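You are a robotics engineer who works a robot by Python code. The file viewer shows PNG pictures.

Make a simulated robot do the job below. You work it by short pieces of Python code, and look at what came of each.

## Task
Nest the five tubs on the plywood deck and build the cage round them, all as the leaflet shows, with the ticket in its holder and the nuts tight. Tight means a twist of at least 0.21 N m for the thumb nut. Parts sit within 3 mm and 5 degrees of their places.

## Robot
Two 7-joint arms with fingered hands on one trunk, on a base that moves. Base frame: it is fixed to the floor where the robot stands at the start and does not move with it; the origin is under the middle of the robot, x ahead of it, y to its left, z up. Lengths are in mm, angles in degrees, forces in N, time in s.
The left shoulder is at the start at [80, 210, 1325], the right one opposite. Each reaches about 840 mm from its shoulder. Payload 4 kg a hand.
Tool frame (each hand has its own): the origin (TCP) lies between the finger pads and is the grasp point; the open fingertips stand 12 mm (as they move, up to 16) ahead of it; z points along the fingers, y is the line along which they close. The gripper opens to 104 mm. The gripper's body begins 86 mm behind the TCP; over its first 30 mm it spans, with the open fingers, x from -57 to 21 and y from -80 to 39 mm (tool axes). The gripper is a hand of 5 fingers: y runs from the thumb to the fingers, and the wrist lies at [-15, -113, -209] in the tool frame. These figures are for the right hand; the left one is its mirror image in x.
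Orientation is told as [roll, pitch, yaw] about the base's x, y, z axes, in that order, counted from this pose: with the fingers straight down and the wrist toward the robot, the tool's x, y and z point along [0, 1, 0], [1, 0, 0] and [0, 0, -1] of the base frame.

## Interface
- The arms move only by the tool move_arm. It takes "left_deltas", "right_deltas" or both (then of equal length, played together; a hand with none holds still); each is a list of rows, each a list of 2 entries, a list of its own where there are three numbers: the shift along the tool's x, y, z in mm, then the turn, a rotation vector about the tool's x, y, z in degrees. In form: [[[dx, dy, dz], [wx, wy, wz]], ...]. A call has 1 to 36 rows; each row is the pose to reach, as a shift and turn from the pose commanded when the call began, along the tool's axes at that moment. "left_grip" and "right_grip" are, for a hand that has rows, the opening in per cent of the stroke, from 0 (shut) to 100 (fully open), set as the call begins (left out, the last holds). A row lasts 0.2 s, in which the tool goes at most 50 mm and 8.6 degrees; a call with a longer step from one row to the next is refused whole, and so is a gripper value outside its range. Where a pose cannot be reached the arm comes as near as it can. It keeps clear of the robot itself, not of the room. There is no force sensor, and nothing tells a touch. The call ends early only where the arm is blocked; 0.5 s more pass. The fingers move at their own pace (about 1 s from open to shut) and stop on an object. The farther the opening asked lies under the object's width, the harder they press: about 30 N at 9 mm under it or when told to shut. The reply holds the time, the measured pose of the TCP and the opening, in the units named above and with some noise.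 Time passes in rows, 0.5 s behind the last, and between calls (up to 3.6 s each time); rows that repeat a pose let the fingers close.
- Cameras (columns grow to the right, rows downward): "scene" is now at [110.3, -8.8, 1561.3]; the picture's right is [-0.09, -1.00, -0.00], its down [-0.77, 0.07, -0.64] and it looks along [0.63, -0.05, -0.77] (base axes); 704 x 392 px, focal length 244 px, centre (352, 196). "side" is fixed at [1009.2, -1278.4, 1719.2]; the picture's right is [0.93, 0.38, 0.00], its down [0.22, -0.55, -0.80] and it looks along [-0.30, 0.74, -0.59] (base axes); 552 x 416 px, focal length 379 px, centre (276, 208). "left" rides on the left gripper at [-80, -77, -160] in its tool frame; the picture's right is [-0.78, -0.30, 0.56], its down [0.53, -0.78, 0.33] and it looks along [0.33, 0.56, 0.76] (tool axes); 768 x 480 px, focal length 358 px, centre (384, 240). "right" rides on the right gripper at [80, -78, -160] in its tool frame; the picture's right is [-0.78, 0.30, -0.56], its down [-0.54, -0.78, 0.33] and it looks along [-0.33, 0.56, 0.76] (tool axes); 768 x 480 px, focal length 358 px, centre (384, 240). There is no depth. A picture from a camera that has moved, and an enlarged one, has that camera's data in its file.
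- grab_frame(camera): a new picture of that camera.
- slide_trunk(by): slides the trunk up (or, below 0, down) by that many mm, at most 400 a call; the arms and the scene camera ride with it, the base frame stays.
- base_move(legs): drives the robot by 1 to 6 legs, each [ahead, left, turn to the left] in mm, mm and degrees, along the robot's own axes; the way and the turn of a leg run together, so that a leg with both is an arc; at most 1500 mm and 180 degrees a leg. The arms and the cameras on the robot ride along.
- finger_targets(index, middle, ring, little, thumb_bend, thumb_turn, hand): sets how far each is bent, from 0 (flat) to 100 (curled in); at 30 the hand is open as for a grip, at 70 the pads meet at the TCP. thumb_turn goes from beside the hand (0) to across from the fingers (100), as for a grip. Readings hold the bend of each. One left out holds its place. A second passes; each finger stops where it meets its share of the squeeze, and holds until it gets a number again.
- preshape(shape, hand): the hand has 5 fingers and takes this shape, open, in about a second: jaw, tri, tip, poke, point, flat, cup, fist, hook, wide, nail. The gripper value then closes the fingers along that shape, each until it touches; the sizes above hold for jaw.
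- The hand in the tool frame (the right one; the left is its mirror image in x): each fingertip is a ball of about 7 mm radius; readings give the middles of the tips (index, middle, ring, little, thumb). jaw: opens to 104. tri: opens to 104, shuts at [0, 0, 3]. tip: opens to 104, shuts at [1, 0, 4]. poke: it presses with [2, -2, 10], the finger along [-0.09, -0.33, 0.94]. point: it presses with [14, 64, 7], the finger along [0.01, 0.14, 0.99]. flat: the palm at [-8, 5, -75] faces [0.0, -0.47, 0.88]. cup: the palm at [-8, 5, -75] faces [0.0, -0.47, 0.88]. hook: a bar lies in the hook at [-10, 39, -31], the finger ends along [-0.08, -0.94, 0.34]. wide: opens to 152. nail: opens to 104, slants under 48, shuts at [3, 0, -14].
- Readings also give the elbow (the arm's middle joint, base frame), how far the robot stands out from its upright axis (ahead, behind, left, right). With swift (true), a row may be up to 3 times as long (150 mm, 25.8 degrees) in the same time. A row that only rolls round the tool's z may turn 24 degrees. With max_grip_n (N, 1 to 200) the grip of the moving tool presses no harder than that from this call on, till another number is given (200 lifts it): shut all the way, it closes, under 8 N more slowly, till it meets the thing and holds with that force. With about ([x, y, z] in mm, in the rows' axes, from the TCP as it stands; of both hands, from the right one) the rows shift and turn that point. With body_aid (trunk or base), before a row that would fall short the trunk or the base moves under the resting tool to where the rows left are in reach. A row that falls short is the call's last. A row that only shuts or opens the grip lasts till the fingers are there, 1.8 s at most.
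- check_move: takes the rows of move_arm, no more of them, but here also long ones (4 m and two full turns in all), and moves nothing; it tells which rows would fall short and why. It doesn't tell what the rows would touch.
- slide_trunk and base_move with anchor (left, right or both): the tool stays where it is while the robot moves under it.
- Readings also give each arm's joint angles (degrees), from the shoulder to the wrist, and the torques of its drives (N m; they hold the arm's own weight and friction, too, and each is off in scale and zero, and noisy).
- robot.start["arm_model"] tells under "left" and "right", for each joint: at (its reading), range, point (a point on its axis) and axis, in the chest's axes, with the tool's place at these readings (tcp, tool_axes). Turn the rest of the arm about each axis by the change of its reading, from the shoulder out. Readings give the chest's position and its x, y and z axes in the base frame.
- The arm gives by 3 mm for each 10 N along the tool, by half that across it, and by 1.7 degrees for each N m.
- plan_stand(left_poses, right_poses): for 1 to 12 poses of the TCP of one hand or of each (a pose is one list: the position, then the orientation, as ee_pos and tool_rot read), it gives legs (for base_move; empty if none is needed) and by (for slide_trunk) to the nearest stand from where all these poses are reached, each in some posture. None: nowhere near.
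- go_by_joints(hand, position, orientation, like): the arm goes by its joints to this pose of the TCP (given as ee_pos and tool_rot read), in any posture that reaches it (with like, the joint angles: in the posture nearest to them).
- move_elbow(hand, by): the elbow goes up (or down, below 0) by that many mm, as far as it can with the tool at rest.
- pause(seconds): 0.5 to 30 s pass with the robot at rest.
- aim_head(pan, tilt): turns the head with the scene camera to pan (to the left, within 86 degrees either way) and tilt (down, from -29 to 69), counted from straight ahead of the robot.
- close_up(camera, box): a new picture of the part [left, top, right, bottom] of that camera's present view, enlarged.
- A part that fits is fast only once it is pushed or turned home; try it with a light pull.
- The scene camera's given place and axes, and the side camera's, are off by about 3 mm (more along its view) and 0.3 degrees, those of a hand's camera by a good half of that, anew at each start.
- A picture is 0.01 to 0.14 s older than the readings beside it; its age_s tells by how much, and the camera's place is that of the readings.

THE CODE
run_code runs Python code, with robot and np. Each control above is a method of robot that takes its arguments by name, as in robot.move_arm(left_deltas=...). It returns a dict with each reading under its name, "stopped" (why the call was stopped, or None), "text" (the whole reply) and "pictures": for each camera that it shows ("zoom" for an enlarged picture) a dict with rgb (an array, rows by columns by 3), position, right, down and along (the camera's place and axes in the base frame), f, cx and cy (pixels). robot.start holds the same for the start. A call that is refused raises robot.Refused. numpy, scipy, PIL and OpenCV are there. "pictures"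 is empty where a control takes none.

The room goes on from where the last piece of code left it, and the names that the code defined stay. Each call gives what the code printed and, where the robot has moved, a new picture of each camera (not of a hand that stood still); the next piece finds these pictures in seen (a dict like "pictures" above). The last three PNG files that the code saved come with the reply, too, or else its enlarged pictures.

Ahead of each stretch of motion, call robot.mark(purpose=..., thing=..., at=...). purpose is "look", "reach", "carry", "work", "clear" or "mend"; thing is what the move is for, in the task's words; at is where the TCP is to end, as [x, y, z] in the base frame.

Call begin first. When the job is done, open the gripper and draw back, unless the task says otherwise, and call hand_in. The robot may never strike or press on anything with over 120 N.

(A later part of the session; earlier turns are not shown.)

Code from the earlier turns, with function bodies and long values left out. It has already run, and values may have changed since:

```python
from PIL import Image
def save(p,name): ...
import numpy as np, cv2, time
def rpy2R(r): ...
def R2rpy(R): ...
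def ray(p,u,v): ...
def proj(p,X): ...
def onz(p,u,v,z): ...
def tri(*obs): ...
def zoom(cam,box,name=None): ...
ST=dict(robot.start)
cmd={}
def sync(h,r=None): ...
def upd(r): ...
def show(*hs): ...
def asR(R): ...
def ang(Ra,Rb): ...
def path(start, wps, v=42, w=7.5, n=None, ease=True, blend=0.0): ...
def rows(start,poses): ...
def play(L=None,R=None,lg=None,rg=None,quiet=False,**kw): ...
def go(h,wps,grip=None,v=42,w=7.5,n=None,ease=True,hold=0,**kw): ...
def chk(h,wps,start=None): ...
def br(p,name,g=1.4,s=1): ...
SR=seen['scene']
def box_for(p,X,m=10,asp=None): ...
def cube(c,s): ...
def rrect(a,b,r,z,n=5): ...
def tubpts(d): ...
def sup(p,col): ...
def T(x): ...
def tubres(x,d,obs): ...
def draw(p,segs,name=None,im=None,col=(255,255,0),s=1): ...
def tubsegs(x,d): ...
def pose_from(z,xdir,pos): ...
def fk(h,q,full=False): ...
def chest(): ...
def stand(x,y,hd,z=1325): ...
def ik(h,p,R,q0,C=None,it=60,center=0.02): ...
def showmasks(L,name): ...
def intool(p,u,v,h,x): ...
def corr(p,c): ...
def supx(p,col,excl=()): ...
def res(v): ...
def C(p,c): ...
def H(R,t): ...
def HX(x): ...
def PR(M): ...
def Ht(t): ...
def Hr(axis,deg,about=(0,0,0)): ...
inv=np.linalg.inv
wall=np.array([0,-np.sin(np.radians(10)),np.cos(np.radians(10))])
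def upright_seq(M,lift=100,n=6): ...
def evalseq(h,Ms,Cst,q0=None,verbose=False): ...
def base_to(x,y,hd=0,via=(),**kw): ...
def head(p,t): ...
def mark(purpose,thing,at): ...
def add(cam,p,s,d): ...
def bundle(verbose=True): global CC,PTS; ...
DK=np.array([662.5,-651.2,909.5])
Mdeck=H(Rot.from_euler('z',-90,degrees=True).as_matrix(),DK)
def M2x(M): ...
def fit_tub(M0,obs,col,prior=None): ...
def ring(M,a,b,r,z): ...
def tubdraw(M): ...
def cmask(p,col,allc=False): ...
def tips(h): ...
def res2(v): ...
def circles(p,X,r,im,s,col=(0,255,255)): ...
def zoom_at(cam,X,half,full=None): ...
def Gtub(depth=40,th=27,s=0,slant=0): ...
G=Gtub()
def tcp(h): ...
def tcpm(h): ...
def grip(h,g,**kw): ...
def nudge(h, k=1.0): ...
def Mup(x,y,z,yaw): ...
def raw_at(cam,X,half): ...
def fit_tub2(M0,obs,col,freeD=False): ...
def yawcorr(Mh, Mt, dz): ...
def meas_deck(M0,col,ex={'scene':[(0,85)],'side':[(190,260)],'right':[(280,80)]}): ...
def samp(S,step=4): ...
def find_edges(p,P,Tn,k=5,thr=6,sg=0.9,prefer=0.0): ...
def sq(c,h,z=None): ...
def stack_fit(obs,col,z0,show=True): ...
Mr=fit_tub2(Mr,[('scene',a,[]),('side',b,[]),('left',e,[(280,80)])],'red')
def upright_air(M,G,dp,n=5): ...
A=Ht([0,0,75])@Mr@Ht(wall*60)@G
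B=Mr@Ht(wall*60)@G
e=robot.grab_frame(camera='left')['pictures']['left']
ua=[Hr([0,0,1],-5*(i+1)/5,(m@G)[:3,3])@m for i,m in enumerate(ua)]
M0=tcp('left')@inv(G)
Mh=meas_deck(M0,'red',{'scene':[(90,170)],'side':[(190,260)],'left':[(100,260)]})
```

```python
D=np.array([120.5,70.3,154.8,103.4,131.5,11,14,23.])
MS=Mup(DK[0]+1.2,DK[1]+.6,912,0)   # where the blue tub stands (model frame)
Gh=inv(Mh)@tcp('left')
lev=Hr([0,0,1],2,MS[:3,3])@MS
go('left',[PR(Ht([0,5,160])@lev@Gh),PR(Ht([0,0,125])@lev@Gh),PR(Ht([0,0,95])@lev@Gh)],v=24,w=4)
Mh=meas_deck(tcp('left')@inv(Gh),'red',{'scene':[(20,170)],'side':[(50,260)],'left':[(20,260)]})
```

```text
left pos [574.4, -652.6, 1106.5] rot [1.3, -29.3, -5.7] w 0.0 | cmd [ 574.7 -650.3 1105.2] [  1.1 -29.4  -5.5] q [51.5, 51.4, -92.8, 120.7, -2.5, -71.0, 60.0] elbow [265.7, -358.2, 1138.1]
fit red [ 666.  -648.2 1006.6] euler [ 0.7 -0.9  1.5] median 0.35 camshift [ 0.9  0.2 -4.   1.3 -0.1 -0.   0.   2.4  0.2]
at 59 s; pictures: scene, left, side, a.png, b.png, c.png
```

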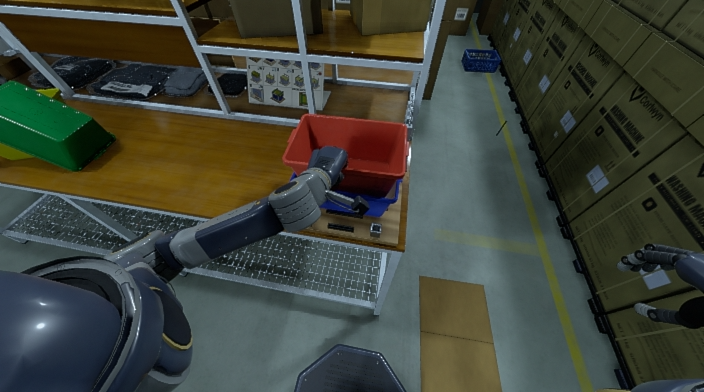

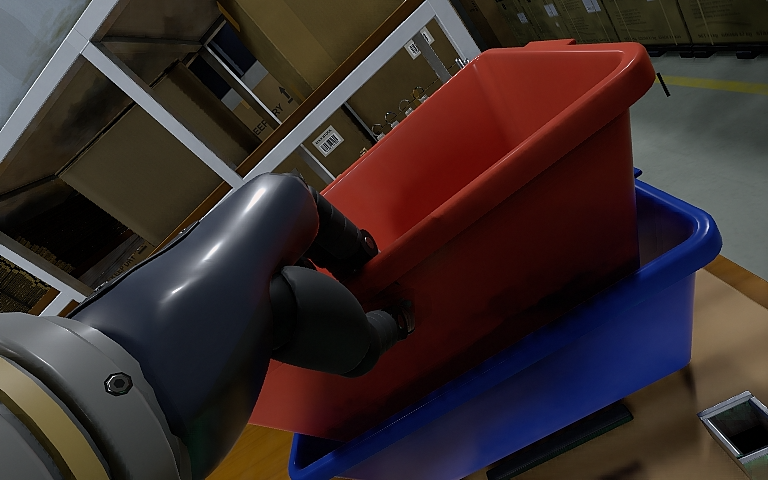

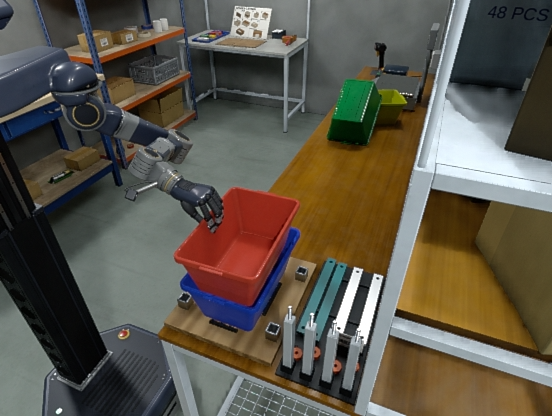

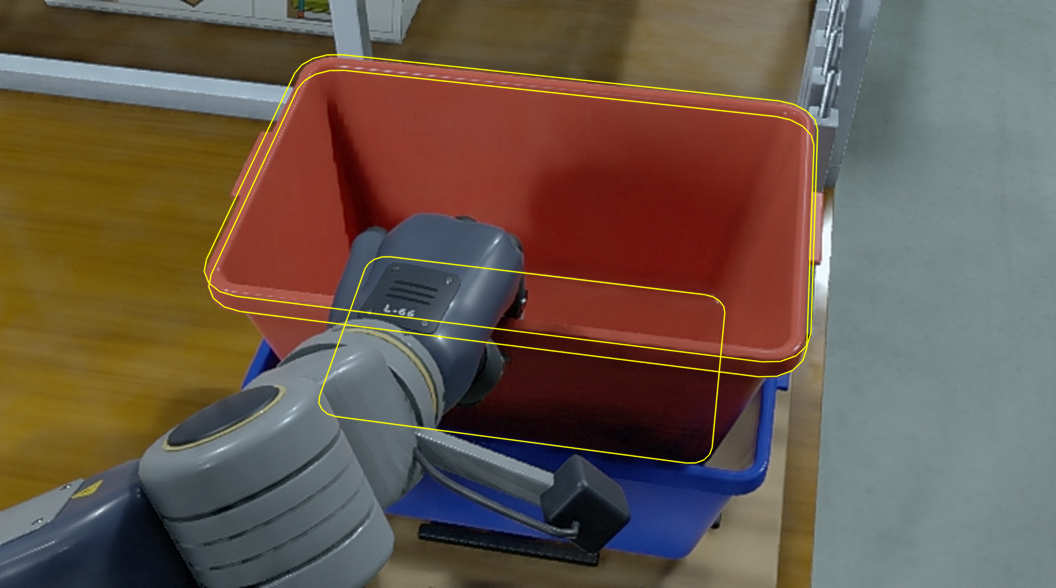

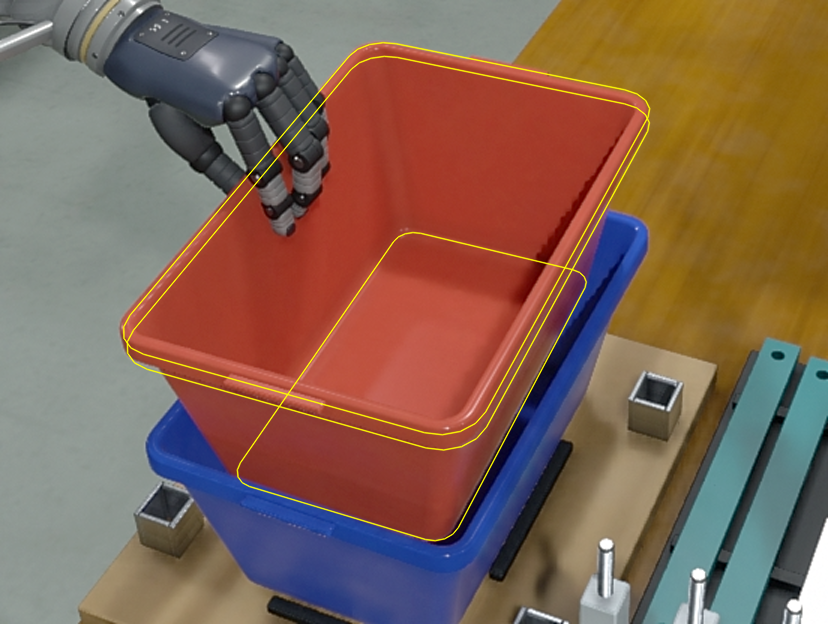

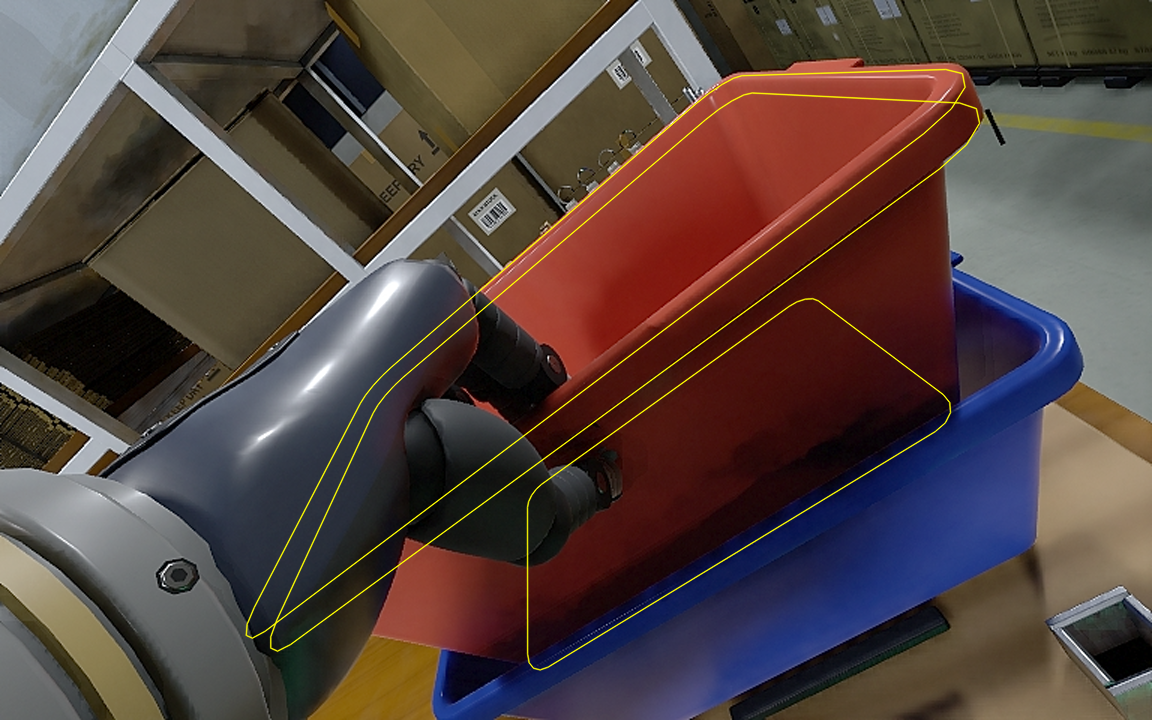

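```python
print(tips('left'))
dz=1043.5+12-tips('left')[4,2]
K=yawcorr(Mh,MS,Mh[2,3]-MS[2,3]+dz)
go('left',[PR(K@tcp('left'))],v=14,w=2)
mark('clear','red tub',[470,-600,1190])
grip('left',9)
br(raw_at('side',DK+[0,0,120],170),'a.png',s=1.5,g=1.2)
grip('left',40)
p0=cmd['left'][0]
go('left',[(p0+[-5,0,35],None),(p0+[-14,0,70],None),([470,-560,1190],[0,-15,-5])],v=35)
b=raw_at('side',DK+[0,0,80],190);a=raw_at('scene',DK+[0,0,80],190)
draw(C(b,'side'),tubdraw(MS)+tubdraw(Ht([0,0,12])@MS)[1:],'b.png',s=2);draw(C(a,'scene'),tubdraw(MS)+tubdraw(Ht([0,0,12])@MS)[1:],'c.png',s=2)
```

```text
[[ 577.2 -658.5 1103.4]
 [ 577.5 -641.3 1105.8]
 [ 577.8 -625.2 1107.4]
 [ 575.  -611.1 1120.3]
 [ 566.6 -651.7 1100.5]]
left pos [571.2, -649.6, 1061.0] rot [1.4, -29.4, -7.0] w 0.0 | cmd [ 572.4 -650.3 1060.2] [  1.1 -29.4  -7. ] q [58.2, 46.5, -102.0, 117.4, -10.1, -62.5, 61.8] elbow [234.1, -354.2, 1118.0]
left pos [572.0, -650.9, 1061.4] rot [1.4, -29.4, -7.0] w 10.6 | cmd [ 572.4 -650.3 1060.2] [  1.1 -29.4  -7. ] q [58.0, 46.6, -101.6, 117.3, -9.8, -62.5, 61.7] elbow [237.0, -357.5, 1121.9]
left pos [569.4, -651.9, 1067.6] rot [1.2, -29.3, -7.0] w 50.3 | cmd [ 572.4 -650.3 1060.2] [  1.1 -29.4  -7. ] q [57.5, 47.0, -100.7, 117.9, -8.7, -63.3, 61.3] elbow [236.8, -355.3, 1121.0]
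left pos [468.4, -562.2, 1191.2] rot [0.3, -15.0, -5.1] w 41.4 | cmd [ 470. -560. 1190.] [ -0. -15.  -5.] q [66.6, 66.3, -64.0, 138.4, 48.2, -92.4, 46.3] elbow [228.9, -297.7, 1192.1]
at 66 s; pictures: scene, left, side, a.png, b.png, c.png
```

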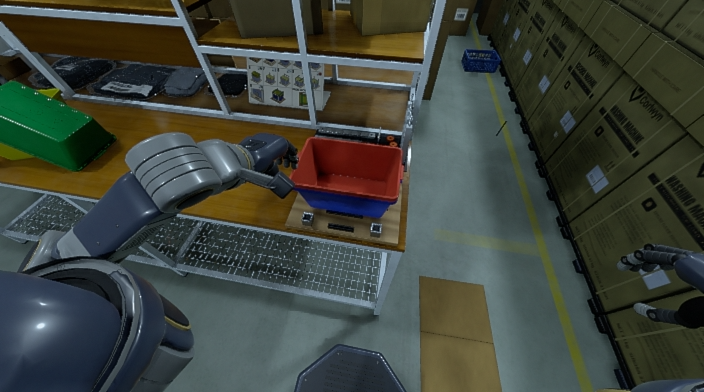

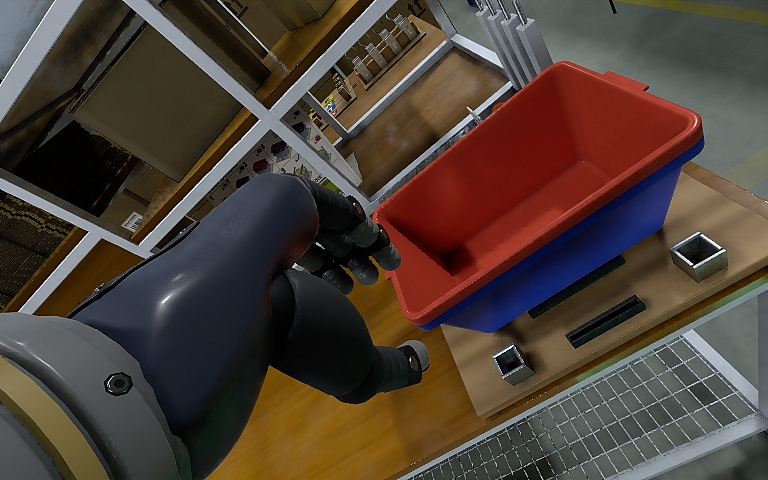

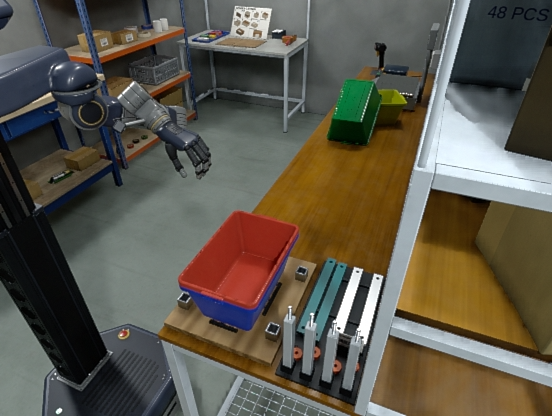

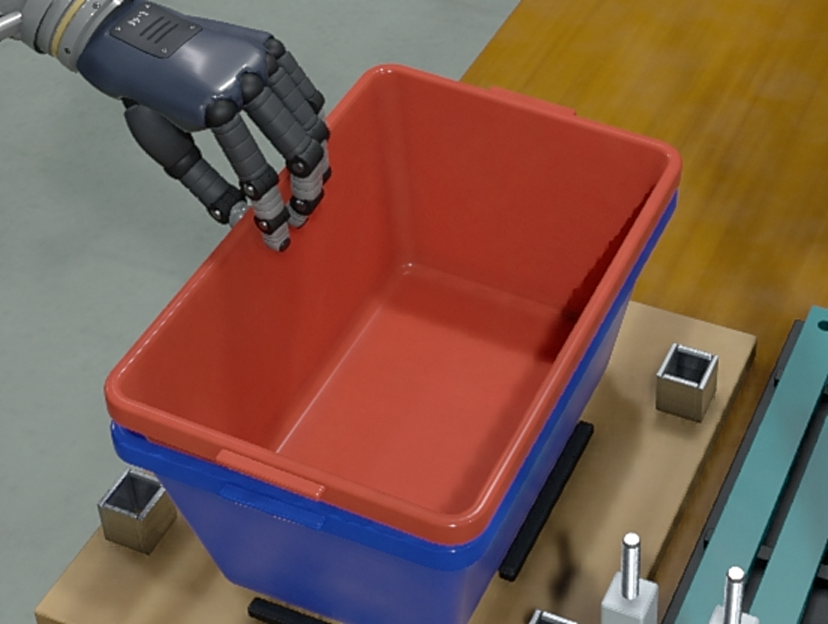

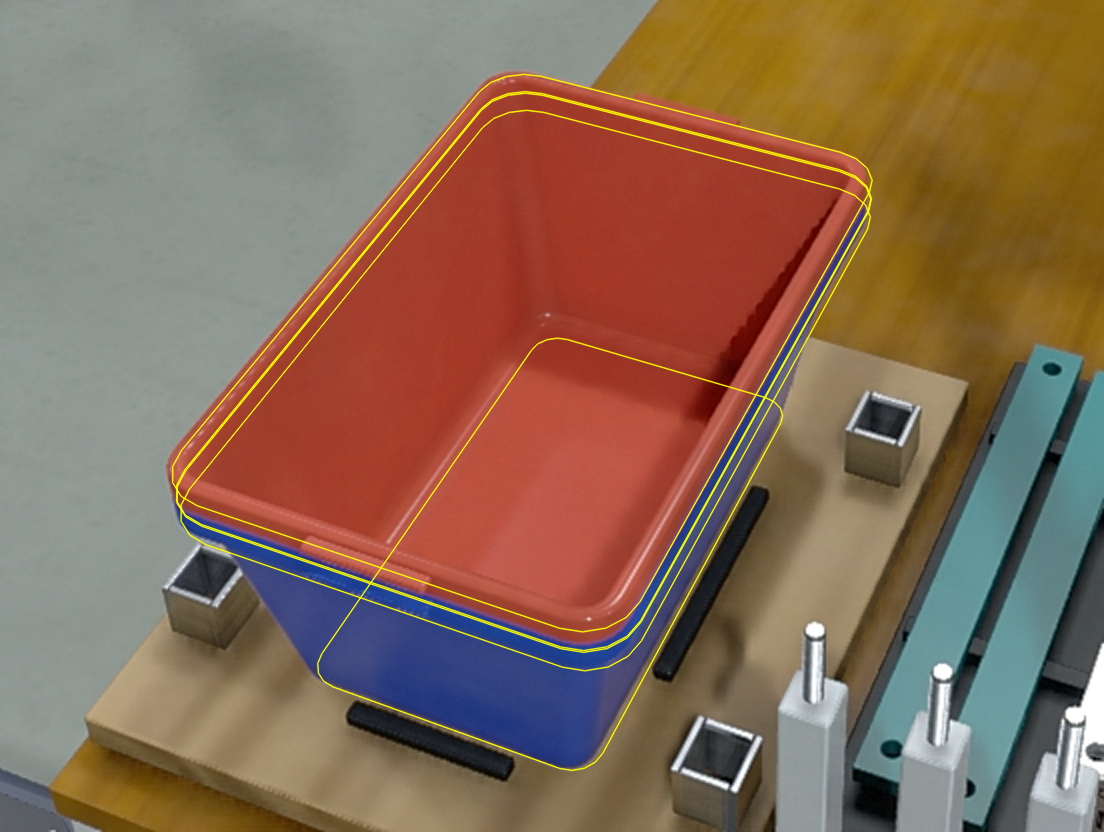

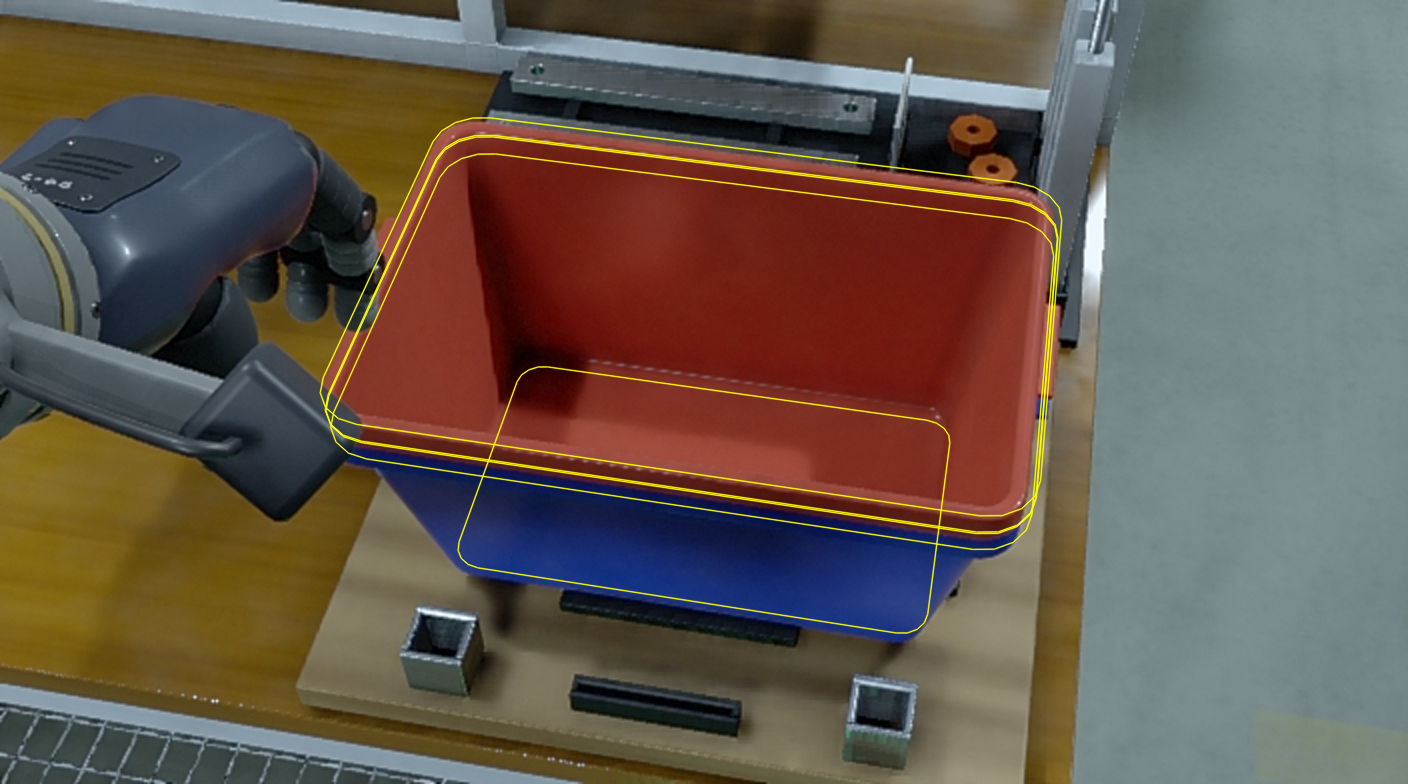

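```python
br(zoom('scene',[0,70,140,180]),'a.png',s=1.8,g=2.0)
br(zoom('side',[0,0,200,200]),'b.png',s=2,g=1.5)
br(zoom('left',[230,0,520,220]),'c.png',s=1.6,g=2.0)
```

```text
at 66 s; pictures: a.png, b.png, c.png
```

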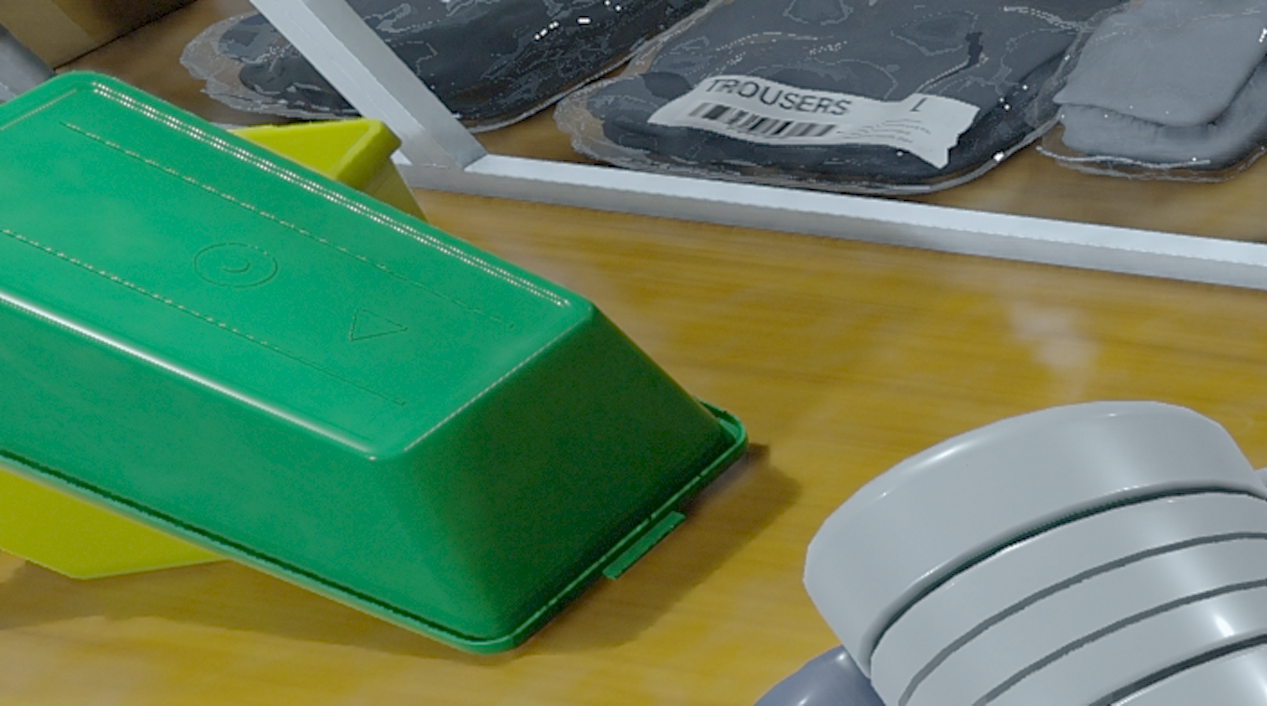

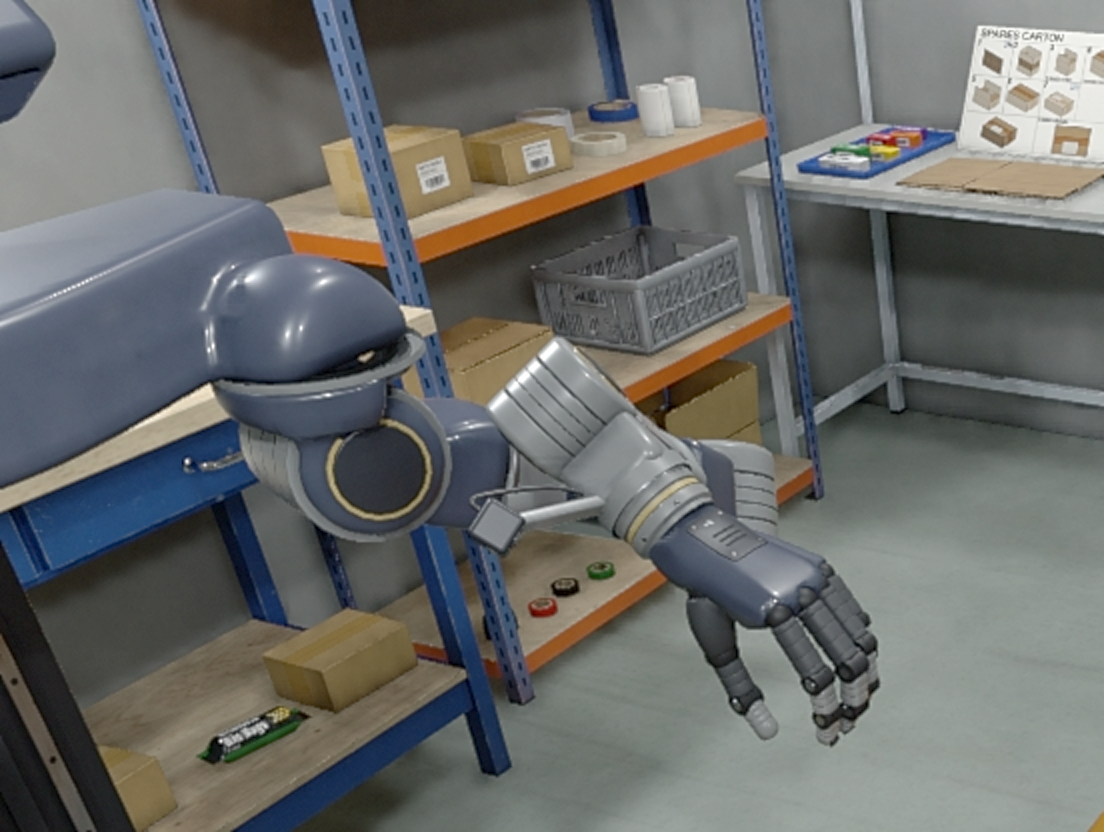

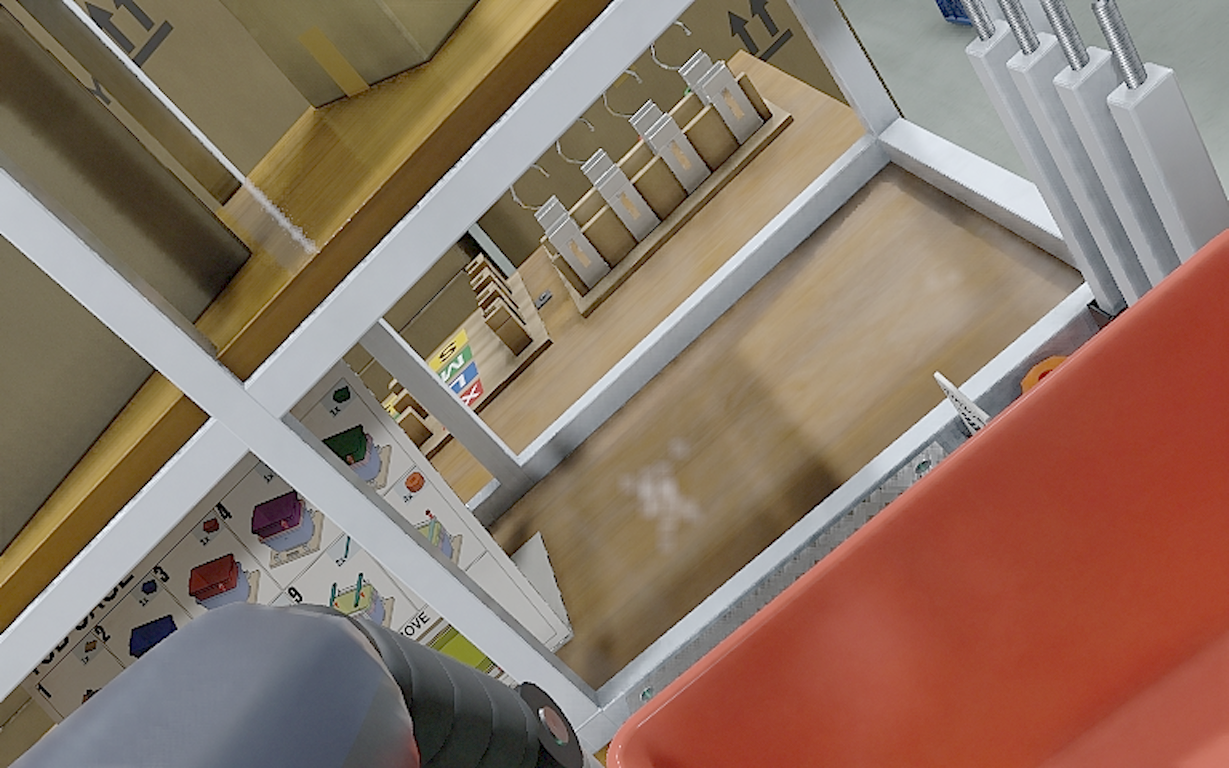

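```python
br(zoom('scene',[40,110,140,180]),'a.png',s=1.8,g=2.4)
br(zoom('side',[320,105,400,165]),'b.png',s=2,g=2.2)
br(zoom('scene',[0,170,260,300]),'c.png',s=1.8,g=2.2)
```

```text
at 66 s; pictures: a.png, b.png, c.png
```

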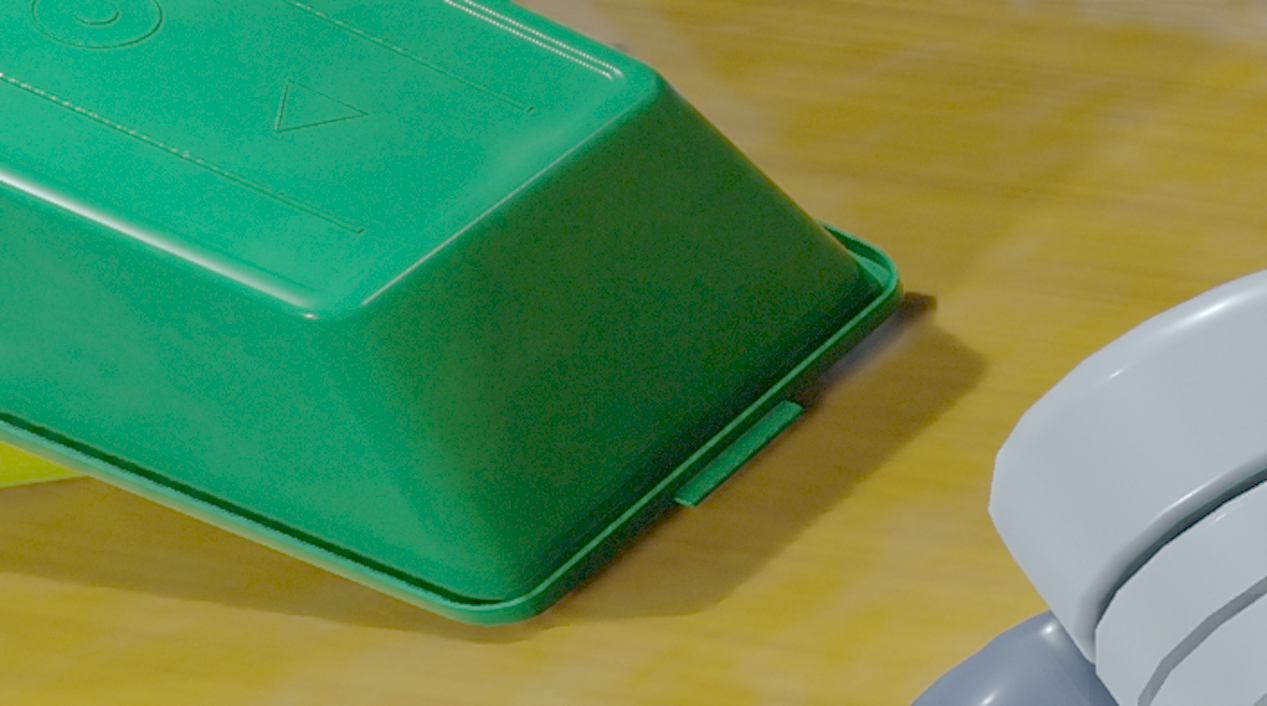

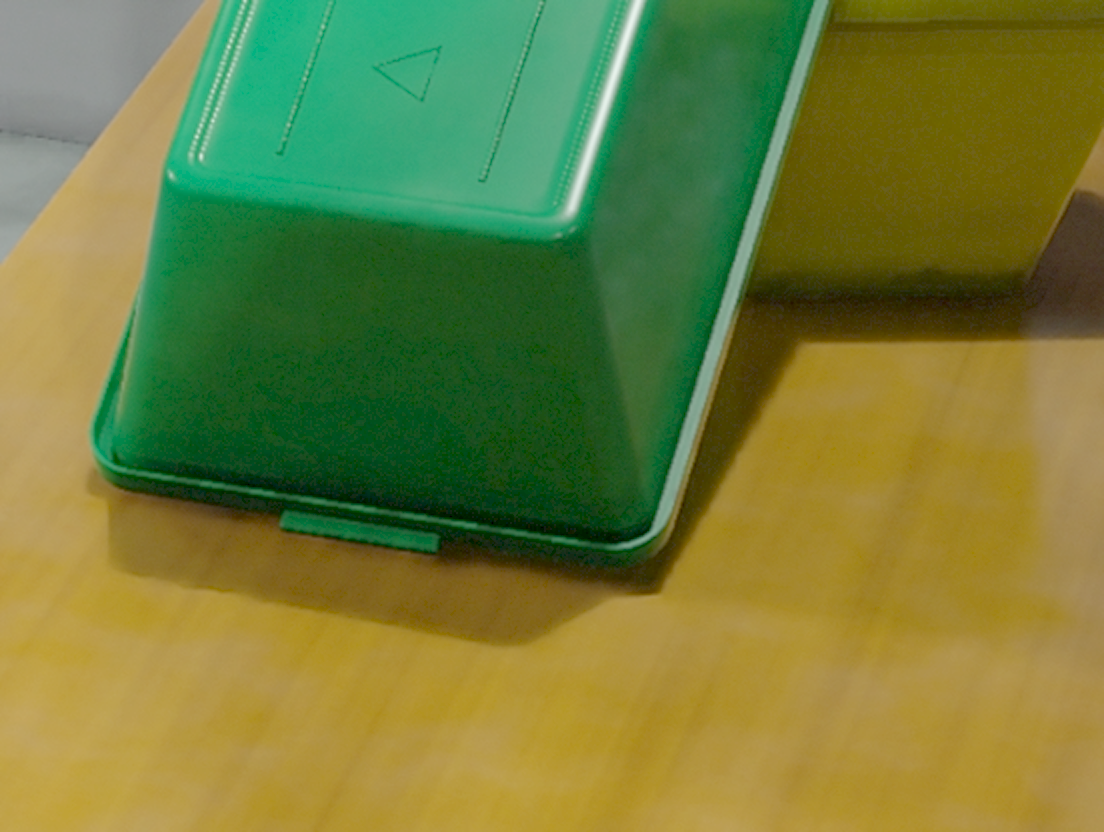

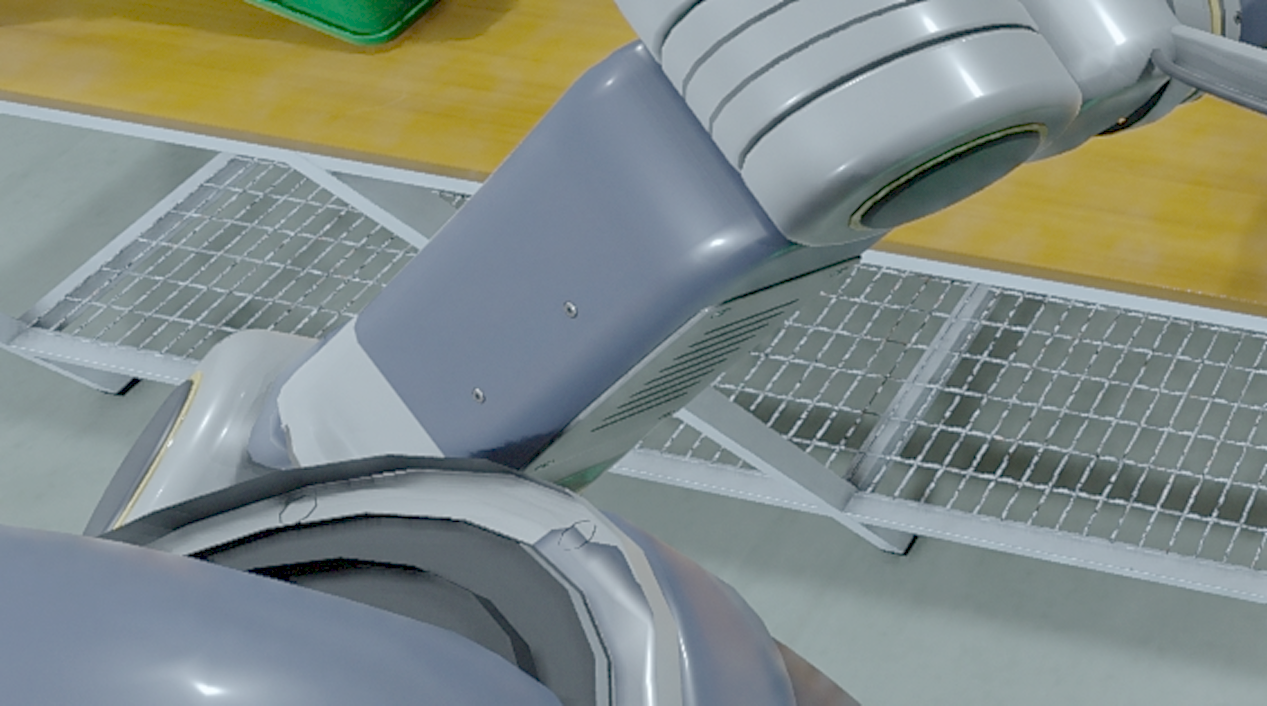

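```python
mark('look','purple tub',[60,-100,1190])
base_to(-60,-520,70);head(86,25)
p=robot.grab_frame(camera='scene')['pictures']['scene'];br(p,'a.png',s=2,g=1.6)
```

```text
[[np.float64(52.5), np.float64(287.0), 69.8]] -> [-55.2, -516.7, 70.2] stopped None
at 71 s; pictures: scene, right, left, side, a.png
```

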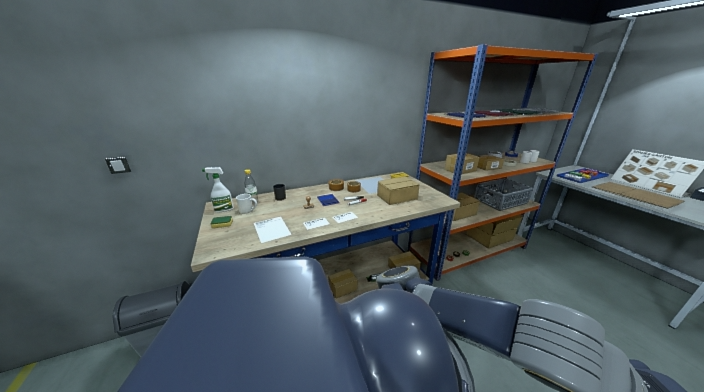

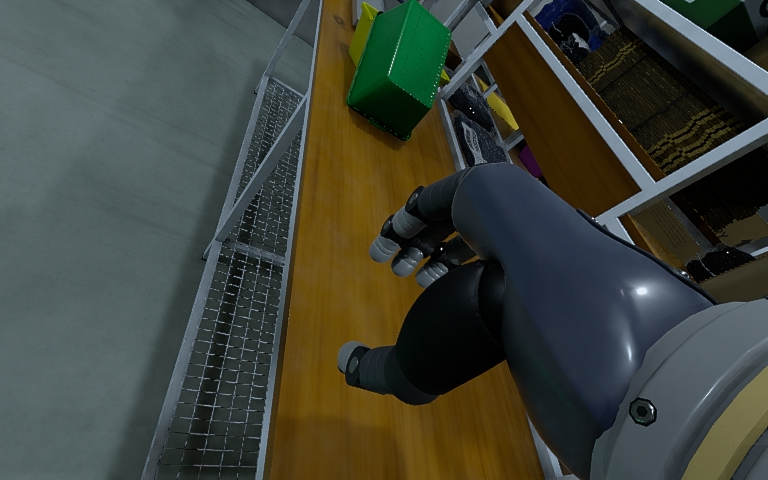

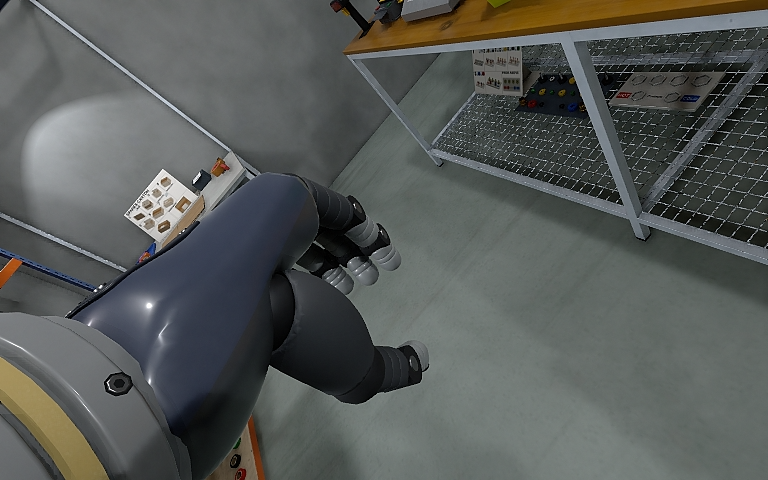

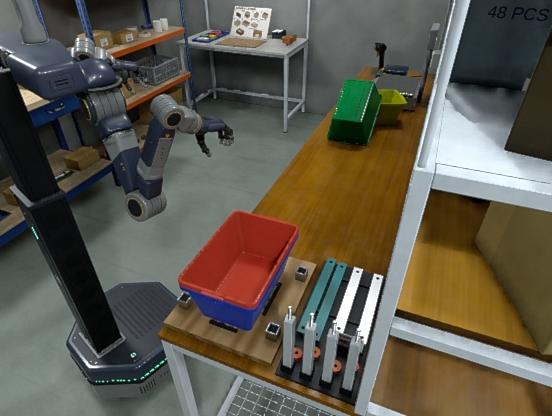

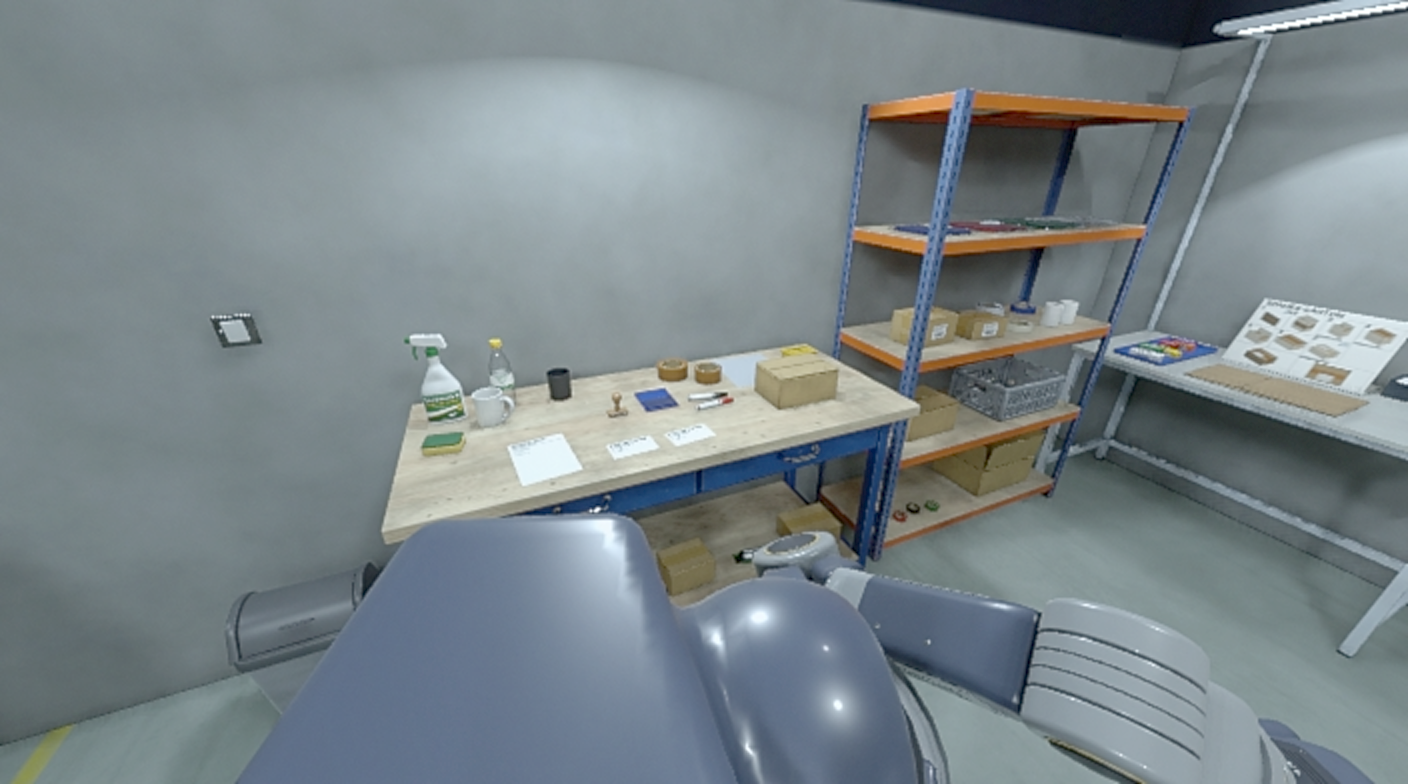

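```python
pp=zoom('right',[470,100,600,200]);br(pp,'a.png',s=1.6,g=2.0)
o,d=ray(seen['right'],530,162);print(o,np.round(d,3).tolist(),onz(seen['right'],530,162,900))
```

```text
[ 323.  -461.4 1305.3] [0.688, 0.697, -0.201] [1708.7  942.2  900. ]
at 71 s; pictures: a.png
```

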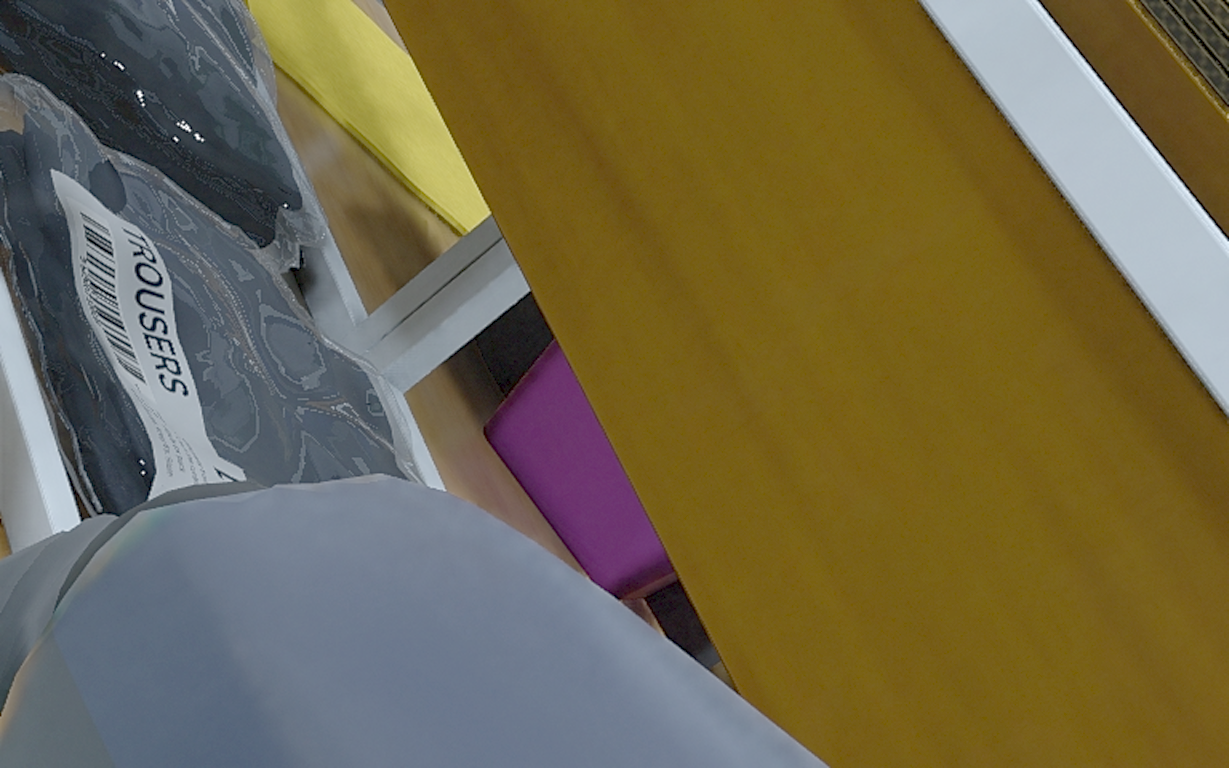

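```python
head(-15,25)
pA=robot.grab_frame(camera='scene')['pictures']['scene']
def floorgrid(p,name,xr=(-1500,4001),yr=(-2500,3501),s=2,z=0,g=1.6):
    im=(255*(p['rgb']/255.)**(1/g)).astype('uint8');im=cv2.resize(im,None,fx=s,fy=s,interpolation=cv2.INTER_CUBIC)
    for x in range(xr[0],xr[1],500):
        for y in range(yr[0],yr[1],500):
            X=np.array([x,y,z])
            if (X-p['position'])@p['along']<200: continue
            u,v=proj(p,X)*s
            if 0<u<im.shape[1] and 0<v<im.shape[0]:
                cv2.circle(im,(int(u),int(v)),2,(255,0,0),-1);cv2.putText(im,'%g,%g'%(x/1000,y/1000),(int(u)+3,int(v)),0,.33,(255,255,0),1,cv2.LINE_AA)
    Image.fromarray(im).save(name)
floorgrid(pA,'a.png');floorgrid(seen['side'],'b.png');floorgrid(SR,'c.png')
```

```text
at 73 s; pictures: scene, side, a.png, b.png, c.png
```

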